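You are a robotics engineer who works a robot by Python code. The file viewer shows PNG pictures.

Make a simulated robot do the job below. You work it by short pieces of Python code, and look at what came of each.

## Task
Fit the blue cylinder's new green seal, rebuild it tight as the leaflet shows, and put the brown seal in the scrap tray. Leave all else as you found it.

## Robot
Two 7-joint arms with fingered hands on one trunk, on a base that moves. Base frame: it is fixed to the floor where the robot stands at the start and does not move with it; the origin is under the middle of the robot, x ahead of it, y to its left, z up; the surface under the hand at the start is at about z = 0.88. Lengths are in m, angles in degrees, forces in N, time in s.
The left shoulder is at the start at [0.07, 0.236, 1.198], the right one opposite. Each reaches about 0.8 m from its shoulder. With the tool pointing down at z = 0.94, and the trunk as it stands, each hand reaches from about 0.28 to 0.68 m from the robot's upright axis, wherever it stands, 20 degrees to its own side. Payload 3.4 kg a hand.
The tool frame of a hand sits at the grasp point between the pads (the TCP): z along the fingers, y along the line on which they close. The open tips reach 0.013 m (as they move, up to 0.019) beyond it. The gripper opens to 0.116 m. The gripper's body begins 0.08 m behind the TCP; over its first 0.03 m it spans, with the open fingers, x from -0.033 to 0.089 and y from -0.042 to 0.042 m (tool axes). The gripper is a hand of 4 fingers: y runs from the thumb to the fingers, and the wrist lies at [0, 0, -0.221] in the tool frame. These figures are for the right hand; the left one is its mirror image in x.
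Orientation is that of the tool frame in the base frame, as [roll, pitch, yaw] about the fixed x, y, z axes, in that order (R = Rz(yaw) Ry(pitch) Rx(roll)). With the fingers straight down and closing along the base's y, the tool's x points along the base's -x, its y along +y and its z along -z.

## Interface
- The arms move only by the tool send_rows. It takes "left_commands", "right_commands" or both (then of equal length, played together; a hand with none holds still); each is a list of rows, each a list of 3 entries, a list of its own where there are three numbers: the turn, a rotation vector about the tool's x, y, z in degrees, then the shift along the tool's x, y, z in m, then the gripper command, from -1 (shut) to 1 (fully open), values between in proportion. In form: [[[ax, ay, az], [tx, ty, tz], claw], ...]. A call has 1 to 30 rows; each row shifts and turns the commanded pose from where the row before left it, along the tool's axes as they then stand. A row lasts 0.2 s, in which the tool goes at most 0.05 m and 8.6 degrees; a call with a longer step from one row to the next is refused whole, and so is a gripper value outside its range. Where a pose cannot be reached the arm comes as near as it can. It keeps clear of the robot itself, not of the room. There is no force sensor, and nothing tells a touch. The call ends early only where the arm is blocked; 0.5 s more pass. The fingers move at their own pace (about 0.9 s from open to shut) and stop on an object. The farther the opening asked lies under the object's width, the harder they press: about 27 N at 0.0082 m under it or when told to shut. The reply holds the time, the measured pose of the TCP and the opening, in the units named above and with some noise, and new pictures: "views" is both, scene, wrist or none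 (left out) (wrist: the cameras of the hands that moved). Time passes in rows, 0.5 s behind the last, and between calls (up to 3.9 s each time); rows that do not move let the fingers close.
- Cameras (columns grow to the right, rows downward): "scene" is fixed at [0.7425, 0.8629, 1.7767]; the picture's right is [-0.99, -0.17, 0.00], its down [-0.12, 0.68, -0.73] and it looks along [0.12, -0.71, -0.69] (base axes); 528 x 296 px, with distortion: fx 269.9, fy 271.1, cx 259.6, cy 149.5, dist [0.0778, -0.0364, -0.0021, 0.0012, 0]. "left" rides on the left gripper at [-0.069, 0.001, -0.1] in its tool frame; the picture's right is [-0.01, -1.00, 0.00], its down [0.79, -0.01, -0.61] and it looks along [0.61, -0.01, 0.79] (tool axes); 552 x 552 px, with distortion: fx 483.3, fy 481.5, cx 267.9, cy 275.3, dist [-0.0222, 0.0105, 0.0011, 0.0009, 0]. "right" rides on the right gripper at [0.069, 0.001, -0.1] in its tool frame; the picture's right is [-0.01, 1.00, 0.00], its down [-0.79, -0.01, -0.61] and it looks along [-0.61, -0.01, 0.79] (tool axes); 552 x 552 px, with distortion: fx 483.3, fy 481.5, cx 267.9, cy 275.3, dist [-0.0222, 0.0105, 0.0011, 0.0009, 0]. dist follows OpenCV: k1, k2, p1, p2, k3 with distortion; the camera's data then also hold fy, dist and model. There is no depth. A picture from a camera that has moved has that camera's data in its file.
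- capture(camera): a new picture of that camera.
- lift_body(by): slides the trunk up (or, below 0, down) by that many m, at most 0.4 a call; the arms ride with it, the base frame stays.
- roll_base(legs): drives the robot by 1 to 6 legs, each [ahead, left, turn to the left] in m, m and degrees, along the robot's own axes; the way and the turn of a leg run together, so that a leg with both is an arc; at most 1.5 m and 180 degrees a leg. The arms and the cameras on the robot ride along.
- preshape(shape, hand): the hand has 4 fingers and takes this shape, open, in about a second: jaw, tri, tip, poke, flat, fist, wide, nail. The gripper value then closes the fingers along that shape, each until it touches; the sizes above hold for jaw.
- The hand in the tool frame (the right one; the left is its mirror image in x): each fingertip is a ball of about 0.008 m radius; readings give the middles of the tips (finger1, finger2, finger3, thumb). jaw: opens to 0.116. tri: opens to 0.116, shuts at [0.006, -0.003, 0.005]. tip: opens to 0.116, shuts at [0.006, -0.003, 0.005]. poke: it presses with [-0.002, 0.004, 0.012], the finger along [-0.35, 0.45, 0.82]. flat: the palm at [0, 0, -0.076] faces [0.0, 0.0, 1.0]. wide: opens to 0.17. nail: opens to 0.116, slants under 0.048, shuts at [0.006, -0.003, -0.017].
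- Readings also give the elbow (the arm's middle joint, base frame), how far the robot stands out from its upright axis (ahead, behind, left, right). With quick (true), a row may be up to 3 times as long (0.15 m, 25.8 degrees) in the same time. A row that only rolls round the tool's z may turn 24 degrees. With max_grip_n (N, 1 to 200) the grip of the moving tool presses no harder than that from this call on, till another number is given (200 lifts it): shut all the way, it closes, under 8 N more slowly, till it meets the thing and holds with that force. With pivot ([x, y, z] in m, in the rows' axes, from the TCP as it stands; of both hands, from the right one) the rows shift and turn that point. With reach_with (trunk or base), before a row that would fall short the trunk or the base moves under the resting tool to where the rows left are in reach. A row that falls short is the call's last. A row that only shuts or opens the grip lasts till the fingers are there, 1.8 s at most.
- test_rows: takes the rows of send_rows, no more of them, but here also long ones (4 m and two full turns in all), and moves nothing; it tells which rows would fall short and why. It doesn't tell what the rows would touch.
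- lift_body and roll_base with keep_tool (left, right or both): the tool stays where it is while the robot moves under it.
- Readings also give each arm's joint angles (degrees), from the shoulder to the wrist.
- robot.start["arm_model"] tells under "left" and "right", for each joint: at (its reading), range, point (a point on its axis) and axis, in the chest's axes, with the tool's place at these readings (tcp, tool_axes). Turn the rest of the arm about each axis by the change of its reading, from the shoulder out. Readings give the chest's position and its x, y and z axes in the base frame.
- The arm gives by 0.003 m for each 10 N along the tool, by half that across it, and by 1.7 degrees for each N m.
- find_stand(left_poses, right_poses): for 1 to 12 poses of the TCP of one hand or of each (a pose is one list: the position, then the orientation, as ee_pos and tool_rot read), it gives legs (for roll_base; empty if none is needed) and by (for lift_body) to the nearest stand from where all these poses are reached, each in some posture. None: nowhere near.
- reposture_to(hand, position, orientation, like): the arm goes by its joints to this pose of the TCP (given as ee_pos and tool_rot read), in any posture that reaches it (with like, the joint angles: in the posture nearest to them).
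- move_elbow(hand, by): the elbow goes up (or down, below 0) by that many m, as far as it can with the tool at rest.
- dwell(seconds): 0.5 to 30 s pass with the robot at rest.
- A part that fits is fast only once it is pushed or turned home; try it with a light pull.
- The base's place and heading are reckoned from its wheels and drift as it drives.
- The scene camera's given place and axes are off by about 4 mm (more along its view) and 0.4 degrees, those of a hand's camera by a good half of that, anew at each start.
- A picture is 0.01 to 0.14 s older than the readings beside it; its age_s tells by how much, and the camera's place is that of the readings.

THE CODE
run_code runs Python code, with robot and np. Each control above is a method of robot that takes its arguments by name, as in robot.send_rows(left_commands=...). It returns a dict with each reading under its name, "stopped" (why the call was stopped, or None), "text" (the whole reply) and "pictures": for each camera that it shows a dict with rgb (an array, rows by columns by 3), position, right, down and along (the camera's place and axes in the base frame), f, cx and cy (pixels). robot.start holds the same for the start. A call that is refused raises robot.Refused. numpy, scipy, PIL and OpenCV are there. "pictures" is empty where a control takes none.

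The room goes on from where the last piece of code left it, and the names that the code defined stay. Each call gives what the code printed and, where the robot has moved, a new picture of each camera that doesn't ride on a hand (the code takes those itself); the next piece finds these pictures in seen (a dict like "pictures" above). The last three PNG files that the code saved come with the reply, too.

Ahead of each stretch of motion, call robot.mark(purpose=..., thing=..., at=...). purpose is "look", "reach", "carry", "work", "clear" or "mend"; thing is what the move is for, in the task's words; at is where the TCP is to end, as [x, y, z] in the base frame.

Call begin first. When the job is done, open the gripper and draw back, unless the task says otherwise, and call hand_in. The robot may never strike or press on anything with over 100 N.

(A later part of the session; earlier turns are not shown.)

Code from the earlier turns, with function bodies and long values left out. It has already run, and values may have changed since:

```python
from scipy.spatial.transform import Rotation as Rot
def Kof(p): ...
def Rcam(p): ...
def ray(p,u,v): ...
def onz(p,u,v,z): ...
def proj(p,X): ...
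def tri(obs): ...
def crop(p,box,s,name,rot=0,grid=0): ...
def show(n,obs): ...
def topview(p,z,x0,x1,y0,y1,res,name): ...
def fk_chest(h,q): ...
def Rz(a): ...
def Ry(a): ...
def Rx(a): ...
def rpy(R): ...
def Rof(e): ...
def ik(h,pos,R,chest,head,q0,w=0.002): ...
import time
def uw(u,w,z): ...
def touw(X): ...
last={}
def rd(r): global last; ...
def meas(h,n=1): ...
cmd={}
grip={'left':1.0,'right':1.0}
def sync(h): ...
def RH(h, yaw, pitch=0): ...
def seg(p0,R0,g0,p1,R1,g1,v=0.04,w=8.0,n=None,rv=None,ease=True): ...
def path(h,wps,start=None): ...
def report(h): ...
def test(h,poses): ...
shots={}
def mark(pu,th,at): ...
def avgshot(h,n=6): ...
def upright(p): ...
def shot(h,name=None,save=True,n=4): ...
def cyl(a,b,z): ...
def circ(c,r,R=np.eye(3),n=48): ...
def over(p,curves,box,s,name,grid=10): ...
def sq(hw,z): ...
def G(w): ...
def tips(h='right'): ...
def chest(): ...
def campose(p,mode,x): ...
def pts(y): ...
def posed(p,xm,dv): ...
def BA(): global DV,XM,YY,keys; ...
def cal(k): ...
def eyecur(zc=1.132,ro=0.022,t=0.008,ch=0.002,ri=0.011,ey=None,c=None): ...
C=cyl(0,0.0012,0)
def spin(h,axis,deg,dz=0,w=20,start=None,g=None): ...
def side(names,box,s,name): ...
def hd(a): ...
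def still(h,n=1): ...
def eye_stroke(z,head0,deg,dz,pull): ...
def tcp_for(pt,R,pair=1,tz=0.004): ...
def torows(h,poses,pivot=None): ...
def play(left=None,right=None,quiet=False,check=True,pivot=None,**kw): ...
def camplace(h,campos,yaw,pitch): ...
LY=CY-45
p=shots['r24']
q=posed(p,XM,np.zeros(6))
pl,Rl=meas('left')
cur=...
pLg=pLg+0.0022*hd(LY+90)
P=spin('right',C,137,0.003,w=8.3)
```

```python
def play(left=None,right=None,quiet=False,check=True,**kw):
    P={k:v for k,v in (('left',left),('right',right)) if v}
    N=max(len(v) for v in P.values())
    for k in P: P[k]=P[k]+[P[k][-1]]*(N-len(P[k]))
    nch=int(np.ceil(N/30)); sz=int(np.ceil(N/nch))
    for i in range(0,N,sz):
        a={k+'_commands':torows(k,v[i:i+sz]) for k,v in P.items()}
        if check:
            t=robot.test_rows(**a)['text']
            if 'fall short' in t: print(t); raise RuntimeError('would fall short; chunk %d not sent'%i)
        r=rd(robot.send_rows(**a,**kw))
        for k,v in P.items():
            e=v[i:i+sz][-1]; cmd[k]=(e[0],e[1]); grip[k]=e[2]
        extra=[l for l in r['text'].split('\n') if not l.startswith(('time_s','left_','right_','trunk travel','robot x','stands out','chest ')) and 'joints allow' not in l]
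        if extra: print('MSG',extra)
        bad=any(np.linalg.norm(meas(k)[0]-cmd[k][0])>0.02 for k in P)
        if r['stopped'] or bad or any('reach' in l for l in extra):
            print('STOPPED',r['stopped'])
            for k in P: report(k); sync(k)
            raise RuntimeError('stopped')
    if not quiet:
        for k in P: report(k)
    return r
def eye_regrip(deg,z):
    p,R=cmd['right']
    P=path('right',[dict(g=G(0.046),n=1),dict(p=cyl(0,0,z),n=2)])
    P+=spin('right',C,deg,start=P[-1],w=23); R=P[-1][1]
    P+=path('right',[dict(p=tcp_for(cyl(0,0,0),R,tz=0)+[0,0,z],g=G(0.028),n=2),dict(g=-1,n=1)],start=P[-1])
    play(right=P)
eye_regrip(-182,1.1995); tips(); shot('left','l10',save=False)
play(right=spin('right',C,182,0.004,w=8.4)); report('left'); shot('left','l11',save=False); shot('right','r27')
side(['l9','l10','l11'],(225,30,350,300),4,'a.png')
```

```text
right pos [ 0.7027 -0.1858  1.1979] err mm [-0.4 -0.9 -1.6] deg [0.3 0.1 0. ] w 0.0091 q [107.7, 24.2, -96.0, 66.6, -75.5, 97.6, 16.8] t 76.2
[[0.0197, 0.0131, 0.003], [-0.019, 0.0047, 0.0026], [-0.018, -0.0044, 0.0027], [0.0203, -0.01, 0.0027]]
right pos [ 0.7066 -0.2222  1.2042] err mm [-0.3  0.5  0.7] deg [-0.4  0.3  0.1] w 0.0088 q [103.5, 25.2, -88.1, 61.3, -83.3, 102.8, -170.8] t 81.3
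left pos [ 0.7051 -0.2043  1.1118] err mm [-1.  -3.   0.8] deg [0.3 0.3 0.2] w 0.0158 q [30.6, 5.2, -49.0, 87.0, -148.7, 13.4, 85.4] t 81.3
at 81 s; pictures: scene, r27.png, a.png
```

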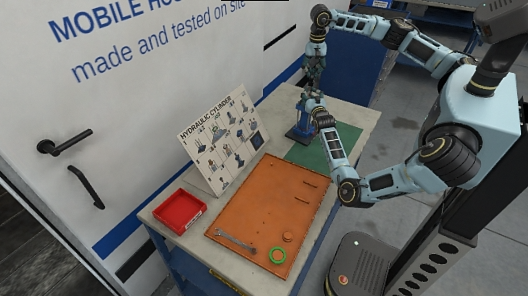

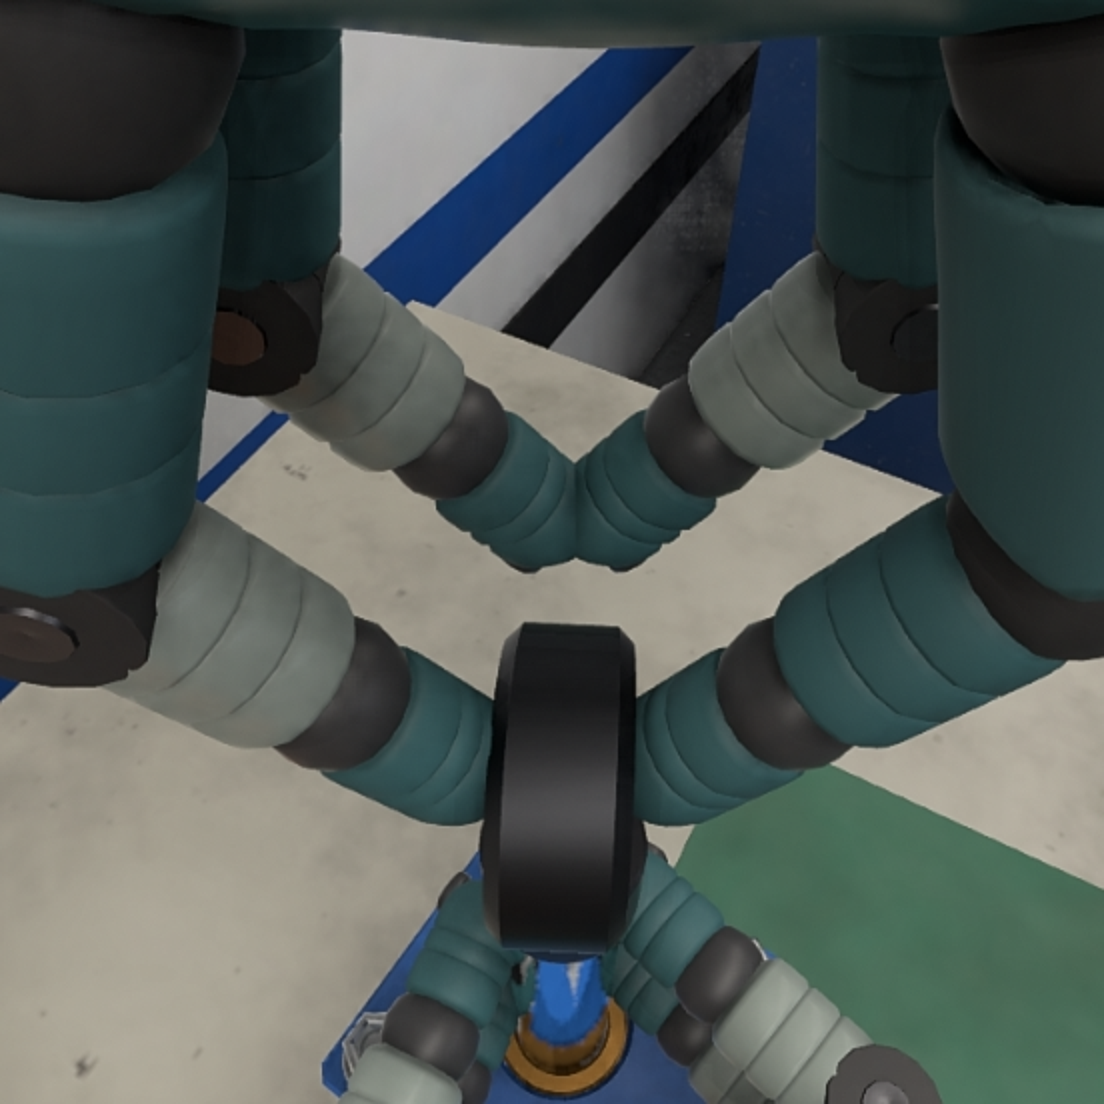

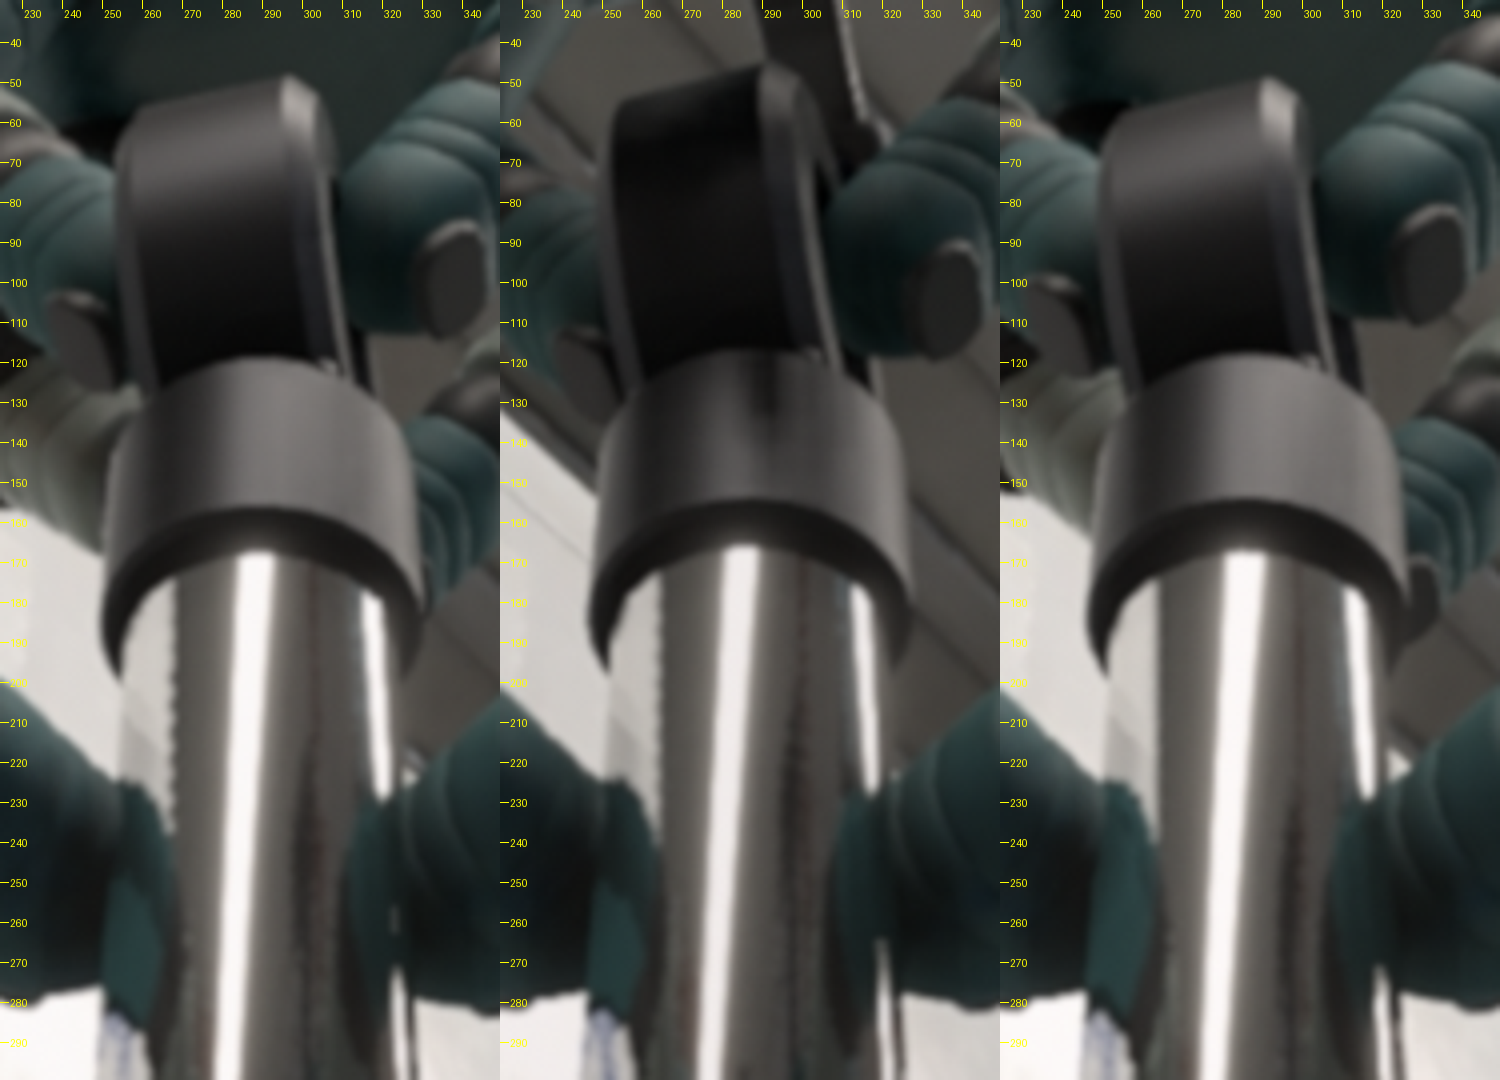

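```python
eye_regrip(-183,1.2025); tips(); shot('left','l12',save=False)
play(right=spin('right',C,180,0.005,w=8.4)); report('left'); shot('left','l13',save=False); shot('right','r28')
side(['l11','l12','l13'],(225,30,350,300),4,'a.png')
```

```text
right pos [ 0.7049 -0.1853  1.2031] err mm [ 1.5 -0.4  0.6] deg [0.2 0.2 0. ] w 0.0083 q [107.8, 23.8, -95.2, 65.8, -76.0, 98.4, 17.6] t 87.2
[[0.0183, 0.0155, 0.0034], [-0.0188, 0.0042, 0.0043], [-0.018, -0.0044, 0.0027], [0.0192, -0.0092, 0.0033]]
right pos [ 0.7055 -0.2224  1.2077] err mm [-0.4  0.4  0.2] deg [0.2 0.1 0. ] w 0.0078 q [102.6, 25.6, -86.0, 61.9, -84.4, 103.6, -167.3] t 92.3
left pos [ 0.7061 -0.2043  1.1101] err mm [-0.  -3.  -0.9] deg [0.2 0.4 0.2] w 0.0156 q [30.6, 5.3, -49.2, 86.7, -148.5, 13.0, 85.5] t 92.3
at 92 s; pictures: scene, r28.png, a.png
```

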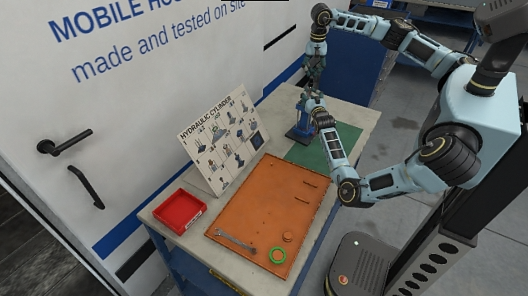

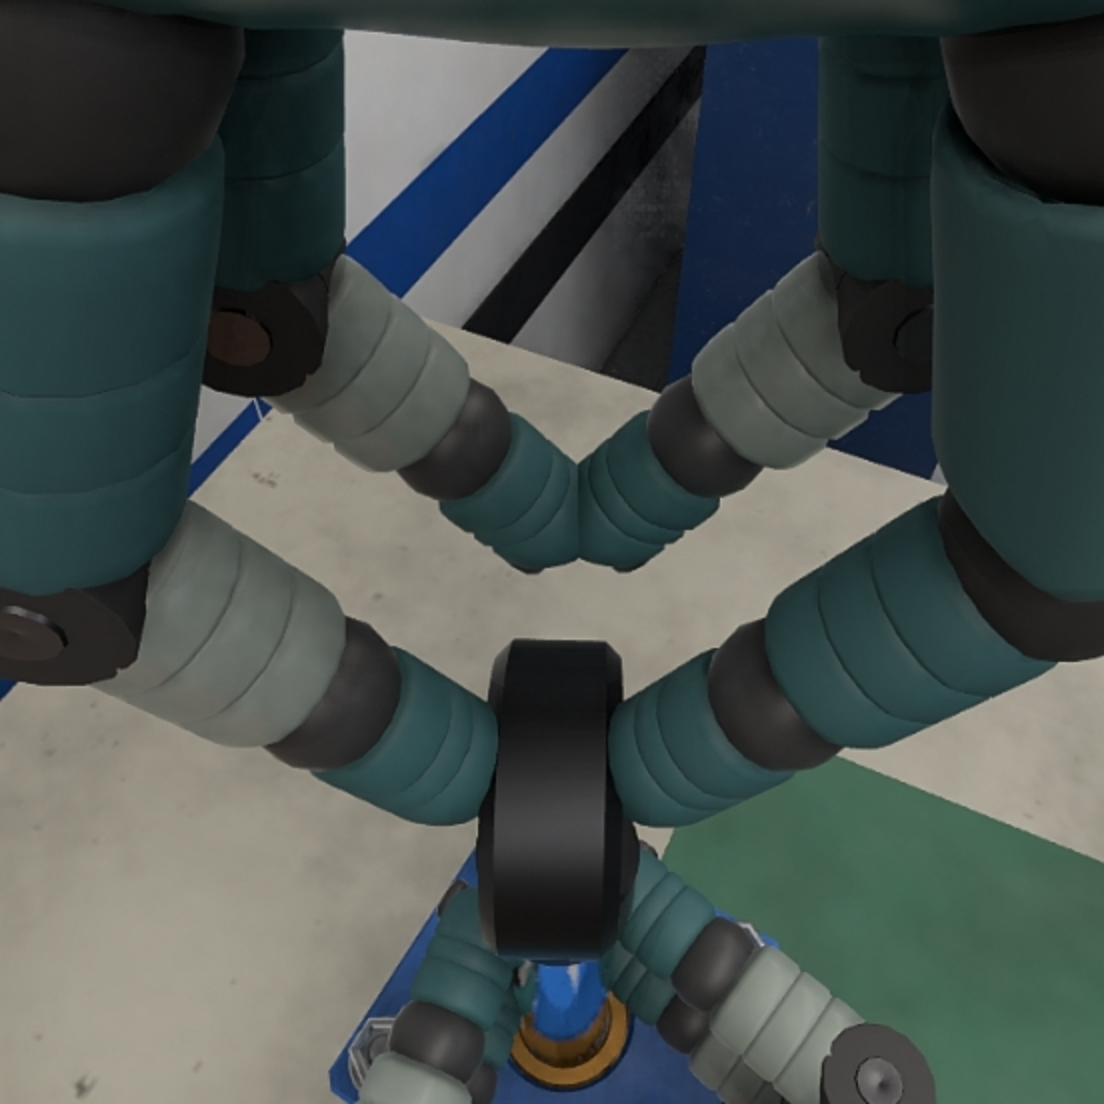

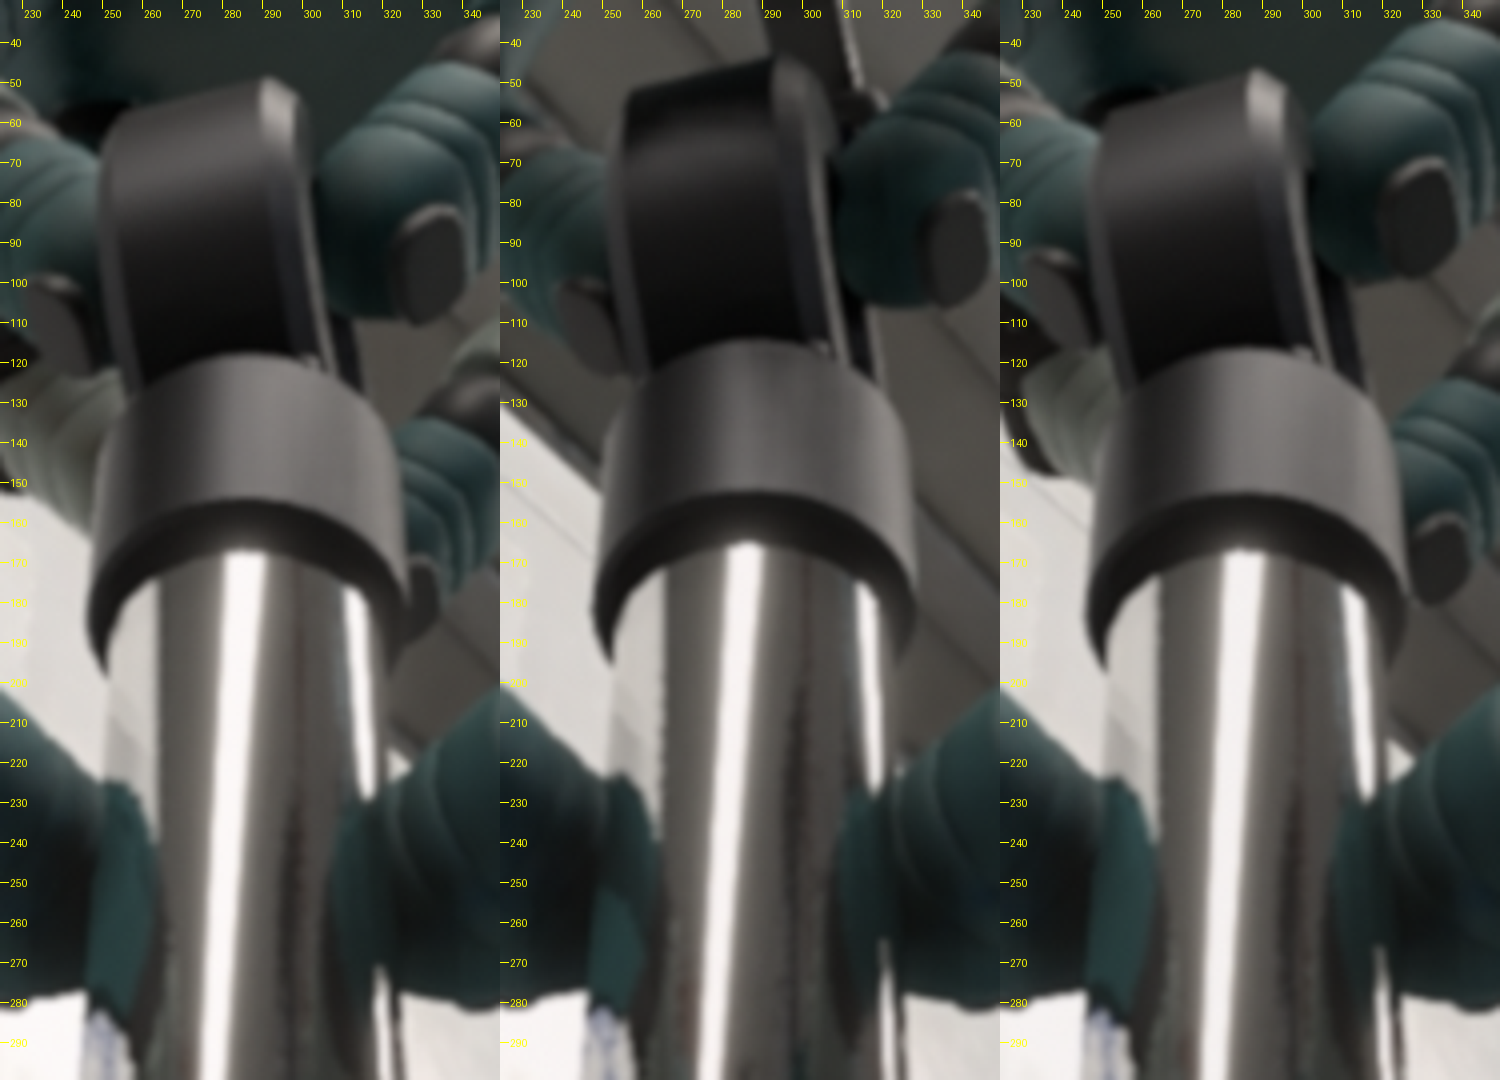

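```python
eye_regrip(-182,1.2015); tips(); shot('left','l14',save=False)
play(right=spin('right',C,180,0.0035,w=8.4)); report('left'); tips(); shot('left','l15',save=False); shot('right','r29')
side(['l13','l14','l15'],(225,30,350,300),4,'a.png')
```

```text
right pos [ 0.7035 -0.184   1.2018] err mm [-0.6  0.8  0.3] deg [0.2 0.1 0.1] w 0.0063 q [106.5, 24.1, -93.2, 66.4, -77.6, 99.1, 20.0] t 98.2
[[0.0189, 0.0145, 0.0045], [-0.0188, 0.0039, 0.0044], [-0.0191, -0.0033, 0.0039], [0.0189, -0.0111, 0.0041]]
right pos [ 0.705  -0.2222  1.2054] err mm [-0.2  0.6  0.4] deg [0.2 0.  0.4] w 0.0063 q [102.4, 25.9, -86.3, 62.3, -84.2, 103.1, -165.6] t 103.3
left pos [ 0.7051 -0.2037  1.11  ] err mm [-1.  -2.4 -1. ] deg [0.3 0.4 0.2] w 0.0156 q [30.5, 5.3, -49.3, 86.5, -148.6, 12.7, 85.4] t 103.3
[[0.0189, 0.0145, 0.0045], [-0.0188, 0.0039, 0.0044], [-0.0191, -0.0033, 0.0039], [0.0181, -0.0113, 0.0048]]
at 103 s; pictures: scene, r29.png, a.png
```

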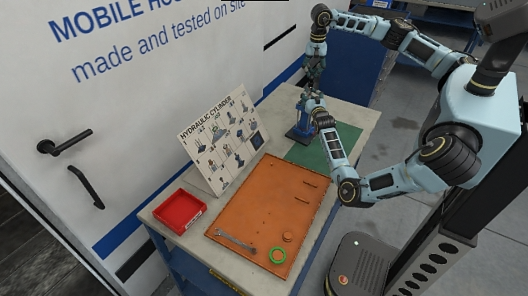

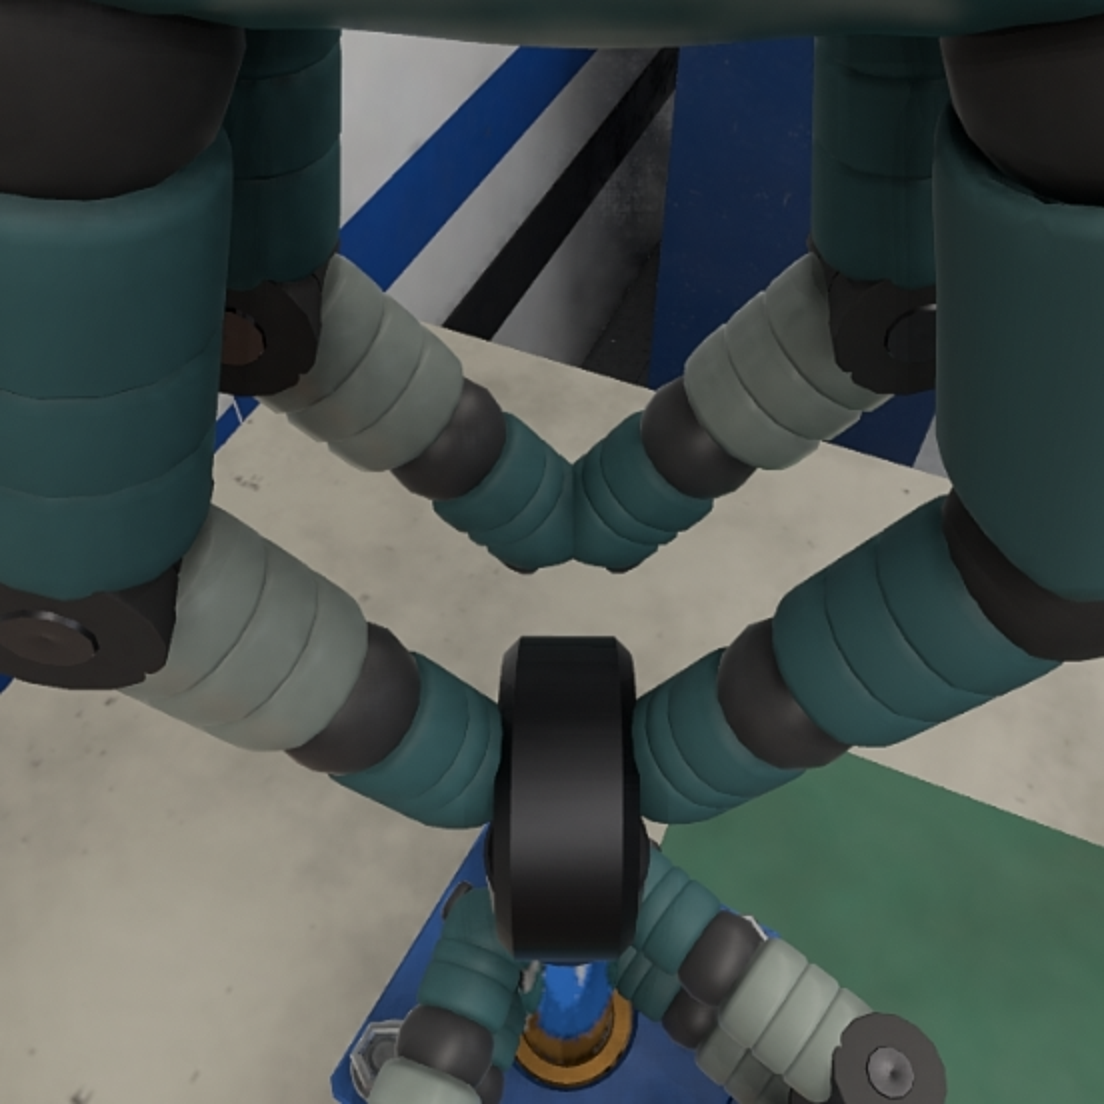

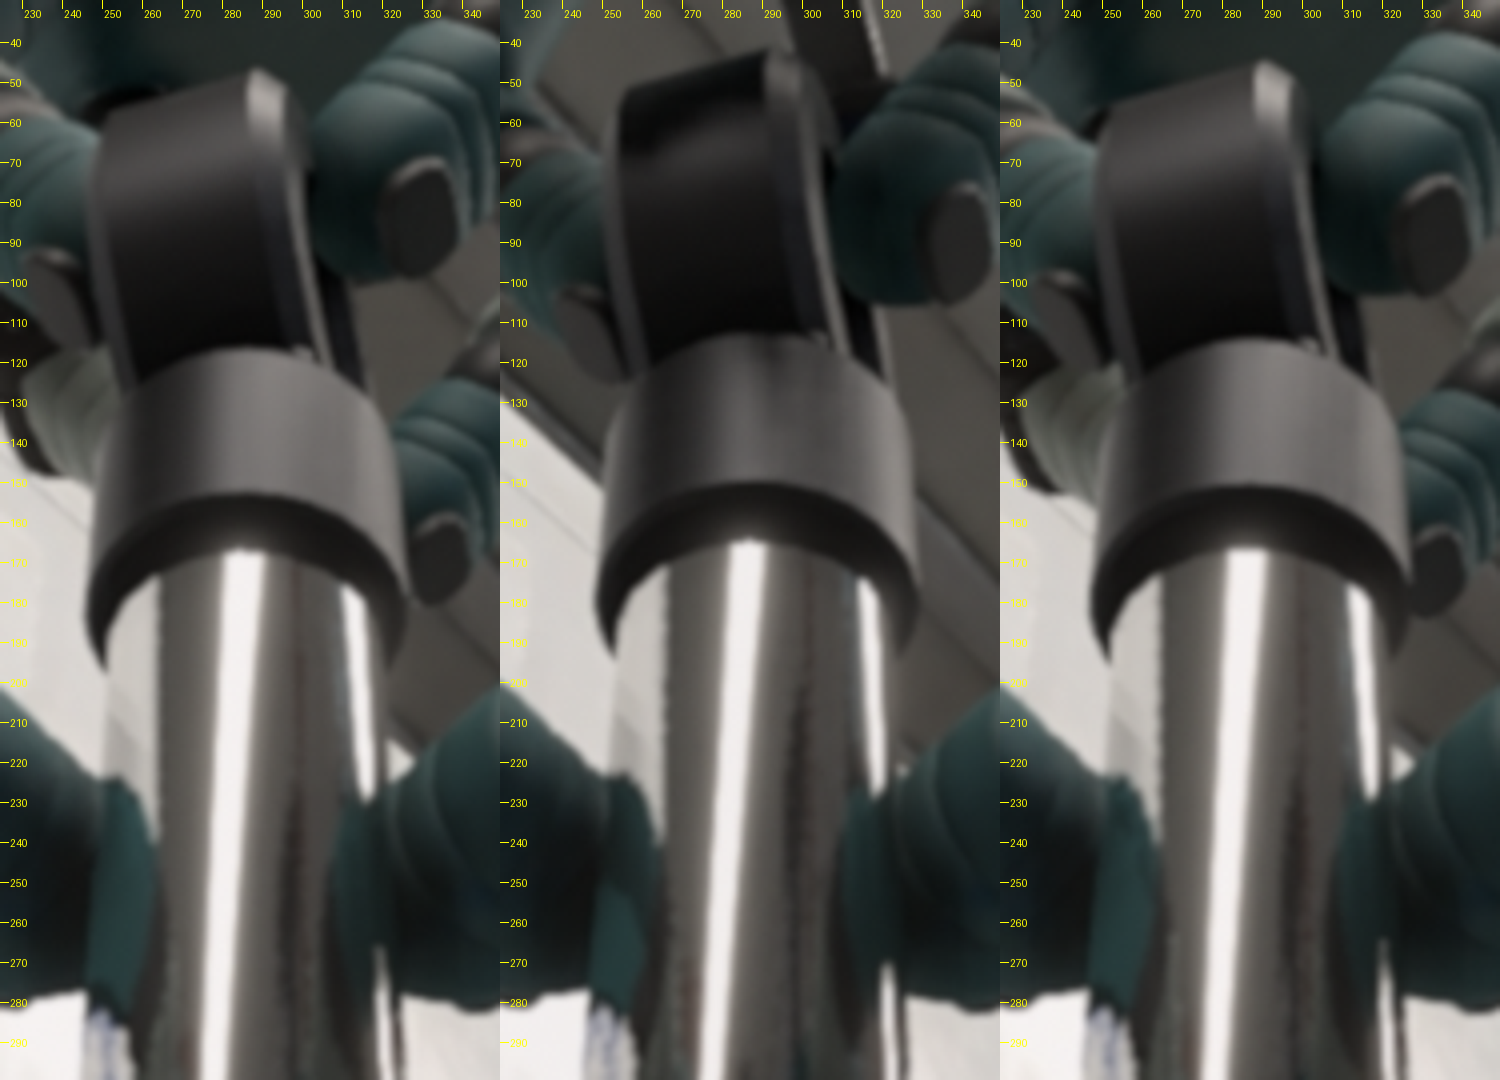

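```python
def gap(p):
    g=p['rgb'].astype(float).mean(2)[:,282:291].mean(1)
    v=100+np.argmax(g[100:200]>170)
    d=np.gradient(g); w=100+np.argmin(d[100:v-3])
    return v,w,v-w
print([gap(shots[k]) for k in ('l7','l9','l11','l13','l15')])
z=1.2020; g0=gap(shots['l15'])[2]; nst=4
for i in range(3):
    eye_regrip(-181,z)
    play(right=spin('right',C,180,0.004,w=8.4)); nst+=1; z+=0.0006
    p=shot('left','l16',save=False); g1=gap(p); print(nst,g1)
    if g1[2]-g0>3 or g1[2]<g0: break
    g0=g1[2]
side(['l15','l16'],(225,30,350,300),3,'a.png')
```

```text
[(np.int64(170), np.int64(159), np.int64(11)), (np.int64(169), np.int64(156), np.int64(13)), (np.int64(168), np.int64(154), np.int64(14)), (np.int64(168), np.int64(153), np.int64(15)), (np.int64(168), np.int64(151), np.int64(17))]
right pos [ 0.7036 -0.1847  1.2046] err mm [-0.8  0.1  2.6] deg [-0.   0.1  0.1] w 0.0175 q [106.9, 24.0, -93.7, 66.3, -77.1, 99.0, 21.1] t 108.3
right pos [ 0.7066 -0.2218  1.2068] err mm [1.7 1.  0.8] deg [0.3 0.3 0.1] w 0.0172 q [102.0, 25.4, -85.3, 61.5, -84.9, 103.9, -164.7] t 113.4
5 (np.int64(166), np.int64(148), np.int64(18))
right pos [ 0.7072 -0.1851  1.2027] err mm [ 2.5 -0.3  0.1] deg [ 0.3  0.1 -0.3] w 0.0064 q [106.4, 23.2, -92.7, 64.8, -77.8, 99.7, 21.9] t 119.1
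right pos [ 0.7051 -0.2209  1.2054] err mm [ 0.5  1.9 -1.2] deg [ 0.   0.6 -0. ] w 0.0059 q [102.6, 25.5, -86.1, 61.9, -84.3, 103.8, -163.3] t 124.3
6 (np.int64(167), np.int64(147), np.int64(20))
right pos [ 0.7053 -0.1836  1.2044] err mm [0.3 1.2 1.2] deg [0.1 0.1 0. ] w 0.0086 q [105.0, 23.7, -90.4, 65.6, -79.8, 100.6, 23.1] t 130.1
right pos [ 0.7035 -0.2207  1.2086] err mm [-0.8  2.1  1.4] deg [-0.1  0.1 -0.1] w 0.008 q [102.0, 25.8, -84.7, 62.7, -85.4, 104.1, -161.8] t 135.3
7 (np.int64(165), np.int64(144), np.int64(21))
at 135 s; pictures: scene, a.png
```

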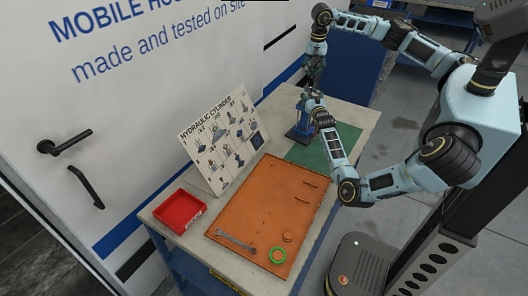

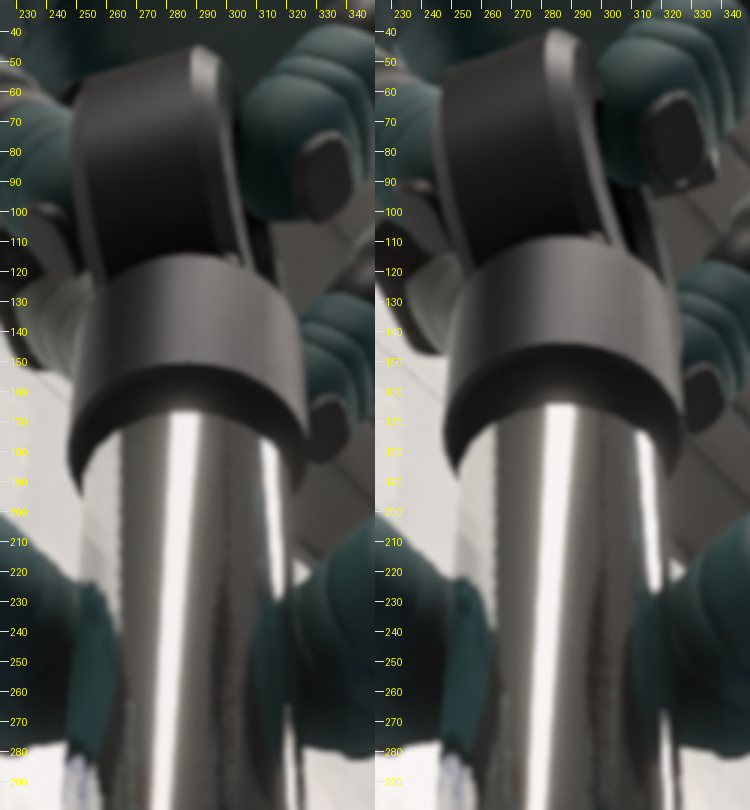

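```python
g0=21; z=1.2040
for i in range(4):
    eye_regrip(-180,z)
    play(right=spin('right',C,180,0.0035,w=8.4)); nst+=1; z+=0.0007
    p=shot('left','l17',save=False); g1=gap(p); print(nst,g1)
    if g1[2]-g0>3 or g1[2]<g0: break
    g0=g1[2]
side(['l16','l17'],(225,10,350,280),3,'a.png')
```

```text
right pos [ 0.7058 -0.1843  1.206 ] err mm [0.8 0.5 2. ] deg [ 0.3 -0.  -0.3] w 0.0054 q [106.3, 23.3, -91.9, 65.0, -78.3, 100.3, 23.0] t 141.0
right pos [ 0.7059 -0.222   1.2089] err mm [1.6 0.8 1.4] deg [-0.1  0.1  0.2] w 0.0053 q [102.0, 25.6, -84.3, 62.3, -85.6, 104.6, -162.0] t 146.2
8 (np.int64(165), np.int64(142), np.int64(23))
right pos [ 0.7061 -0.1857  1.2073] err mm [ 1.1 -0.9  2.6] deg [ 0.3  0.2 -0.2] w 0.0074 q [105.9, 23.4, -91.0, 64.8, -78.9, 100.8, 22.8] t 152.2
right pos [ 0.7057 -0.2239  1.2109] err mm [ 1.4 -1.1  2.7] deg [ 0.   0.2 -0.2] w 0.0077 q [102.1, 25.4, -83.8, 61.5, -85.9, 105.0, -162.3] t 157.4
9 (np.int64(162), np.int64(125), np.int64(37))
at 157 s; pictures: scene, a.png
```

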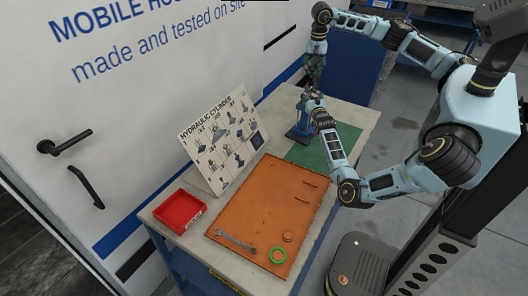

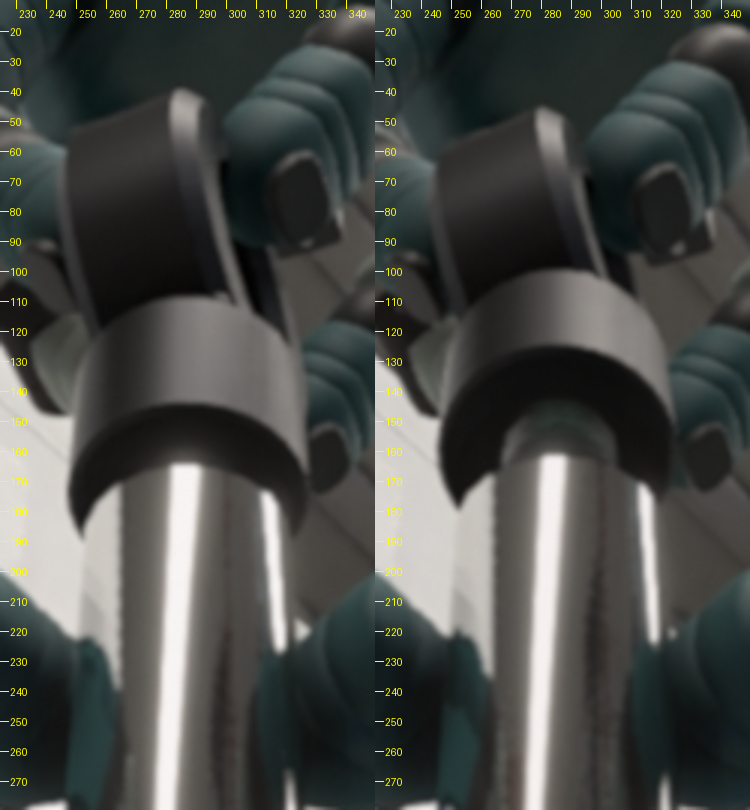

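```python
tips(); report('left'); tips('left')
p=shot('right','r30',save=False); crop(p,(150,240,430,552),3,'a.png',grid=20)
```

```text
[[0.0194, 0.0162, 0.003], [-0.0197, 0.0041, 0.0036], [-0.0195, -0.0055, 0.0038], [0.0183, -0.009, 0.0022]]
left pos [ 0.7055 -0.2033  1.1083] err mm [-0.6 -2.  -2.7] deg [0.  0.2 0.2] w 0.0155 q [30.4, 5.6, -49.4, 86.8, -148.4, 12.4, 85.3] t 157.4
[[-0.0191, 0.0128, 0.0041], [0.0194, 0.0134, 0.0043], [0.0189, -0.0142, 0.003], [-0.0172, -0.0138, 0.004]]
at 157 s; pictures: a.png
```

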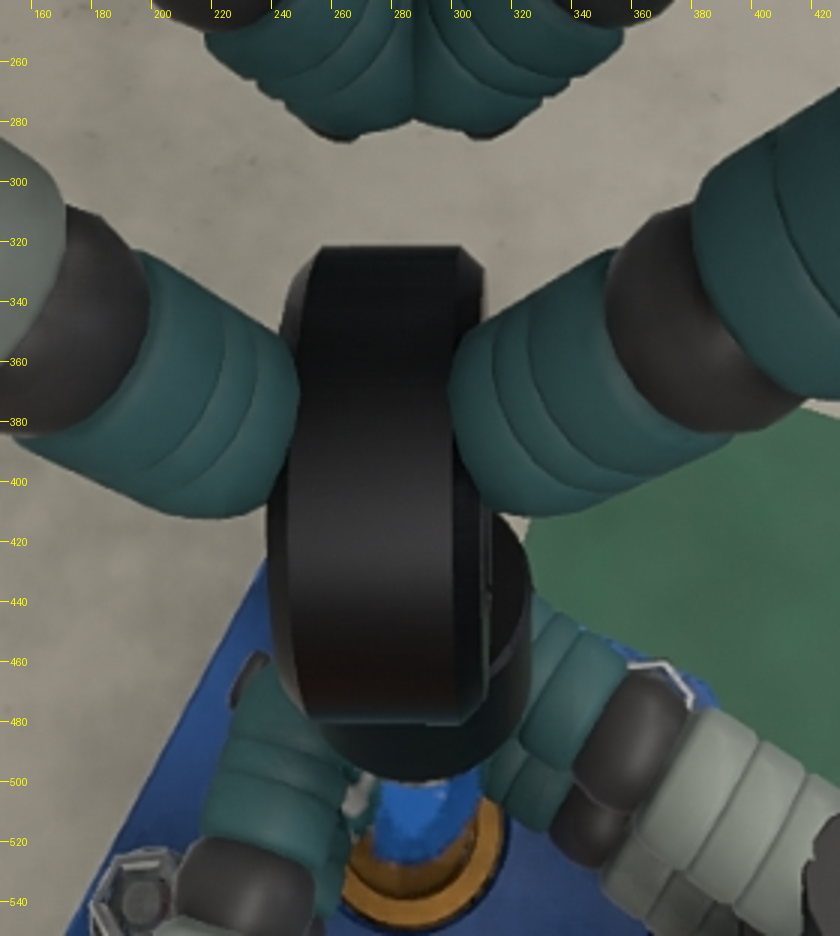

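```python
mark('mend','grip on the rod eye',cmd['right'][0]-[0,0,0.004])
play(right=path('right',[dict(p=cmd['right'][0]-[0,0,0.003],n=1),dict(g=G(0.028),n=1)])); tips()
shot('right','r31',save=False); shot('left','l18',save=False); print(gap(shots['l18']))
side(['r19','r30','r31'],(200,290,380,552),2,'a.png'); side(['l17','l18'],(225,10,350,280),2,'b.png')
```

```text
right pos [ 0.7046 -0.2224  1.2091] err mm [0.3 0.4 3.9] deg [ 0.   0.2 -0.3] w 0.0286 q [101.8, 25.6, -83.9, 62.0, -85.9, 104.8, -161.9] t 158.8
[[0.0187, 0.0231, 0.0046], [-0.0193, 0.0228, 0.0051], [-0.0181, -0.0221, 0.0036], [0.0187, -0.0225, 0.0048]]
(np.int64(162), np.int64(139), np.int64(23))
at 159 s; pictures: scene, a.png, b.png
```

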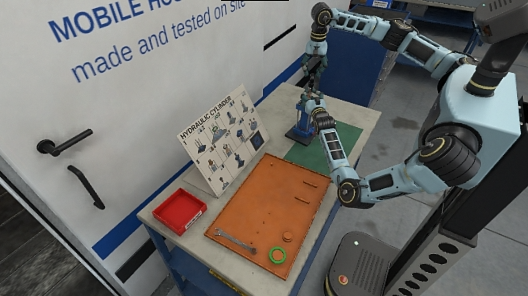

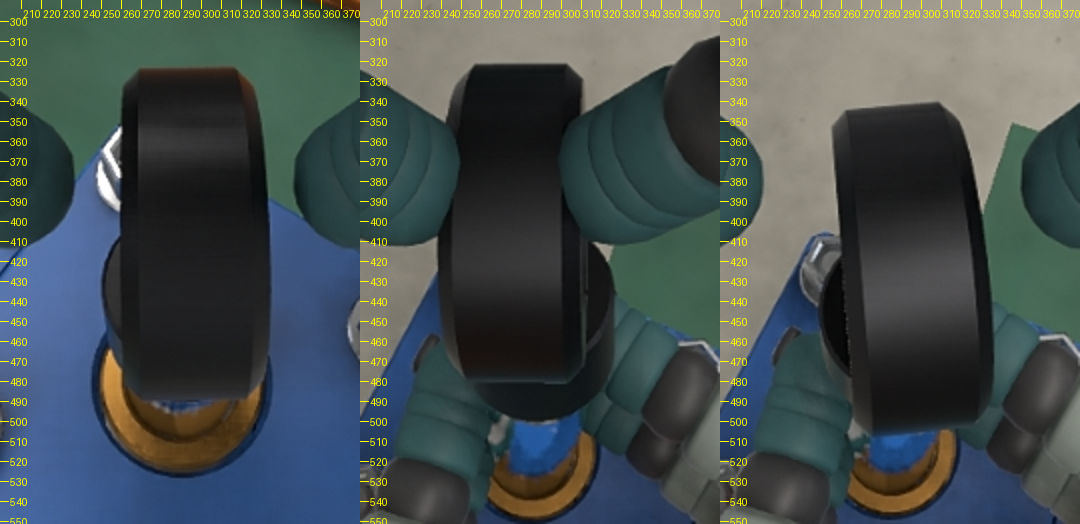

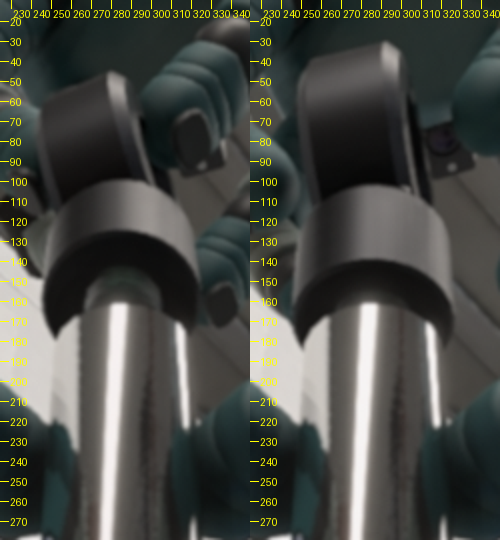

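```python
rd(robot.dwell(seconds=1.0)); report('right'); report('left'); print(last['chest position'],last['trunk travel left (down, up)'])
p=shot('right','r32',save=False); print(p['position'],shots['r31']['position'])
t=robot.test_rows(right_commands=[[[0,0,0],[0,0,0],float(grip['right'])]]); print(t)
print([ (cmd['right'][0]+cmd['right'][1]@np.array(x)).round(4) for x in last['right_fingertips']])
```

```text
right pos [ 0.7046 -0.2225  1.2092] err mm [0.3 0.3 4. ] deg [ 0.   0.2 -0.3] w 0.0285 q [101.8, 25.6, -83.9, 62.0, -85.9, 104.8, -161.9] t 159.8
left pos [ 0.7054 -0.2033  1.1076] err mm [-0.7 -2.  -3.4] deg [0.1 0.3 0. ] w 0.0155 q [30.4, 5.6, -49.5, 86.8, -148.4, 12.5, 85.3] t 159.8
[0.2306, 0.1444, 1.2977] [-0.804, 0.136]
[ 0.7061 -0.1532  1.3089] [ 0.7061 -0.153   1.3089]
{'stopped': None, 'text': 'every row is in reach\nright fingertips at the last pose, as now bent (base frame): [[0.727, -0.204, 1.204], [0.726, -0.242, 1.204], [0.682, -0.241, 1.205], [0.683, -0.203, 1.204]]', 'every row is in reach': '', 'right fingertips at the last pose, as now bent (base frame)': [[0.727, -0.204, 1.204], [0.726, -0.242, 1.204], [0.682, -0.241, 1.205], [0.683, -0.203, 1.204]], 'pictures': {}}
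[array([ 0.7268, -0.2043,  1.2   ]), array([ 0.7266, -0.2426,  1.2001]), array([ 0.6818, -0.2405,  1.2016]), array([ 0.6821, -0.2037,  1.2004])]
at 160 s; pictures: scene
```

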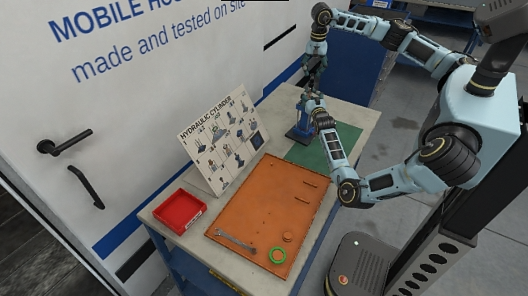

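```python
def tt(h,rot,sh):
    r=robot.test_rows(**{h+'_commands':[[[0,0,0],[float(x) for x in sh],float(grip[h])],[[float(x) for x in rot],[0,0,0],float(grip[h])]]})
    return np.array(r[h+' fingertips at the last pose, as now bent (base frame)'])
def aim(h,n=5):
    R=cmd[h][1]; T=np.array(last[h+'_fingertips']).mean(0); out=[]
    for k in range(n):
        d=np.ones(3)*0.001*k/n
        out.append(tt(h,[0,0,0],R.T@d).mean(0)-d-R@T)
    return np.mean(out,0)
t0=time.time()
for h in ('right','left'):
    a=aim(h); print(h,a.round(4),((a-cmd[h][0])*1000).round(1),((meas(h)[0]-a)*1000).round(1))
    o=tt(h,[0,0,0],[0,0,0]).mean(0); Rm=np.stack([(tt(h,[0,0,0],e*1.0).mean(0)-o) for e in np.eye(3)],1)
    print(Rot.from_matrix(Rm@cmd[h][1].T).as_rotvec(degrees=True).round(2))
print(time.time()-t0)
```

```text
right [ 0.7048 -0.2223  1.2089] [0.5 0.6 3.7] [-0.2 -0.2  0.3]
[ 0.    0.   -0.38]
left [ 0.7048 -0.2011  1.1098] [-1.3  0.1 -1.2] [ 0.6 -2.2 -2.2]
[0.1  0.07 0.02]
5.526308536529541
at 160 s; pictures: scene
```

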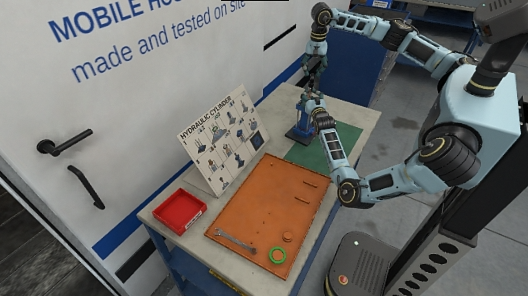

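```python
def sync(h,verbose=True):
    old=cmd.get(h); cmd[h]=meas(h)
    o=tt(h,[0,0,0],[0,0,0]).mean(0); Rm=np.stack([(tt(h,[0,0,0],e*1.5).mean(0)-o)/1.5 for e in np.eye(3)],1)
    Rm=Rot.from_matrix(Rm).as_matrix(); cmd[h]=(cmd[h][0],Rm); cmd[h]=(aim(h),Rm)
    if verbose and old: print('sync',h,'drift',((cmd[h][0]-old[0])*1000).round(1),Rot.from_matrix(Rm@old[1].T).as_rotvec(degrees=True).round(2),'meas-aim',((meas(h)[0]-cmd[h][0])*1000).round(1))
sync('left');sync('right')
def heading(h): 
    R=cmd[h][1]; v=R[:,0]*(-1 if h=='right' else 1); return np.degrees(np.arctan2(v[1],v[0]))
print(heading('right'))
R1=RH('right',heading('right')+4)
play(left=path('left',[dict(p=cmd['left'][0]+0.0035*hd(LY),n=2)]),right=path('right',[dict(p=tcp_for(cyl(0,0,0),R1,tz=0)+[0,0,1.2055],R=R1,n=2)]))
shot('right','r33',save=False); shot('left','l19',save=False); print(gap(shots['l19']))
side(['r19','r31','r33'],(200,290,380,552),2,'a.png')
```

```text
sync left drift [-1.3  0.1 -1.2] [0.11 0.06 0.02] meas-aim [ 0.6 -2.2 -2.2]
sync right drift [0.5 0.6 3.7] [ 0.    0.   -0.38] meas-aim [-0.2 -0.2  0.3]
-91.57523692568309
left pos [ 0.7051 -0.2048  1.1092] err mm [-0.8 -0.3 -0.6] deg [0.1 0.2 0.1] w 0.0155 q [29.9, 4.5, -48.4, 86.1, -145.6, 13.0, 81.2] t 160.7
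right pos [ 0.7056 -0.222   1.2055] err mm [0.1 0.8 0. ] deg [ 0.2  0.2 -0. ] w 0.0285 q [101.3, 25.5, -83.9, 61.7, -86.0, 104.4, -166.1] t 160.7
(np.int64(162), np.int64(139), np.int64(23))
at 161 s; pictures: scene, a.png
```

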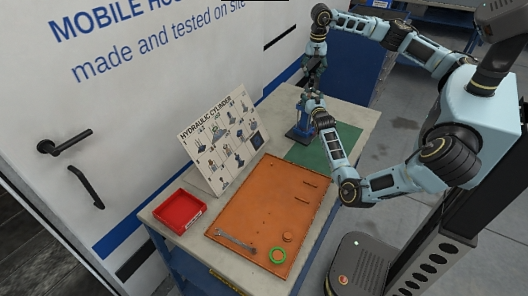

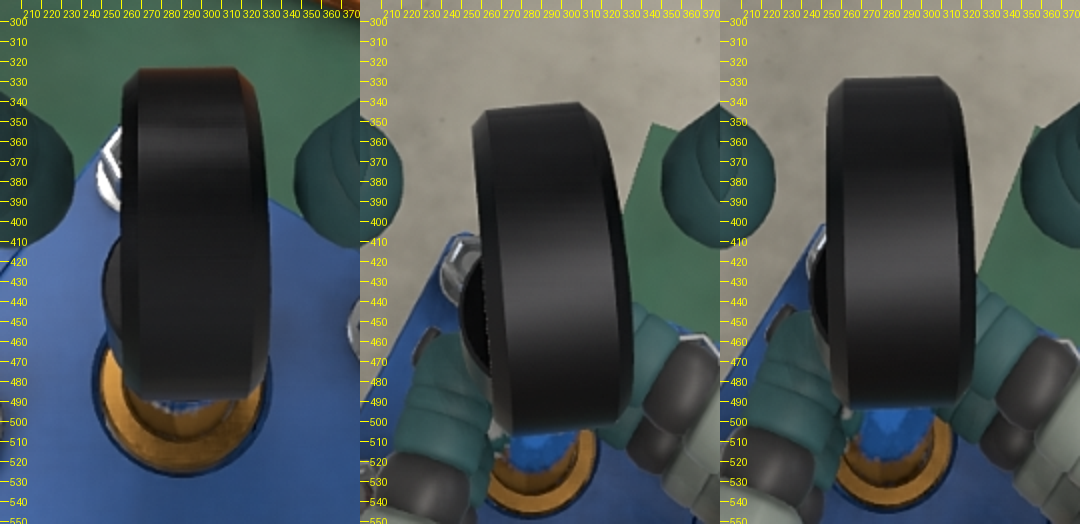

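```python
p0,R0=cmd['right']
mark('work','lift the rod eye off',p0+[0,0,0.03])
play(right=path('right',[dict(p=p0+R0@[0.0007,0.0005,0.0013],n=1),dict(g=-1,n=1)]),max_grip_n=20); tips()
shot('right','r34',save=False)
P=spin('right',C,3,0.004,w=2)
play(right=P); shot('left','l20',save=False); print(gap(shots['l20'])); shot('right','r35',save=False)
side(['r33','r34','r35'],(200,290,380,552),2,'a.png'); side(['l19','l20'],(225,10,350,280),2,'b.png')
```

```text
right pos [ 0.706  -0.2214  1.2042] err mm [0.1 0.7 0. ] deg [ 0.2  0.2 -0. ] w 0.0081 q [101.2, 25.2, -84.0, 61.2, -86.1, 104.3, -166.3] t 162.3
[[0.0185, 0.0155, 0.0042], [-0.0192, 0.0058, 0.0054], [-0.02, -0.0077, 0.0049], [0.0188, -0.015, 0.0054]]
right pos [ 0.7074 -0.2215  1.209 ] err mm [0.5 0.5 0.8] deg [ 0.4 -0.2 -0. ] w 0.0087 q [101.5, 25.1, -83.8, 60.8, -86.1, 104.4, -169.5] t 163.3
(np.int64(162), np.int64(131), np.int64(31))
at 163 s; pictures: scene, a.png, b.png
```

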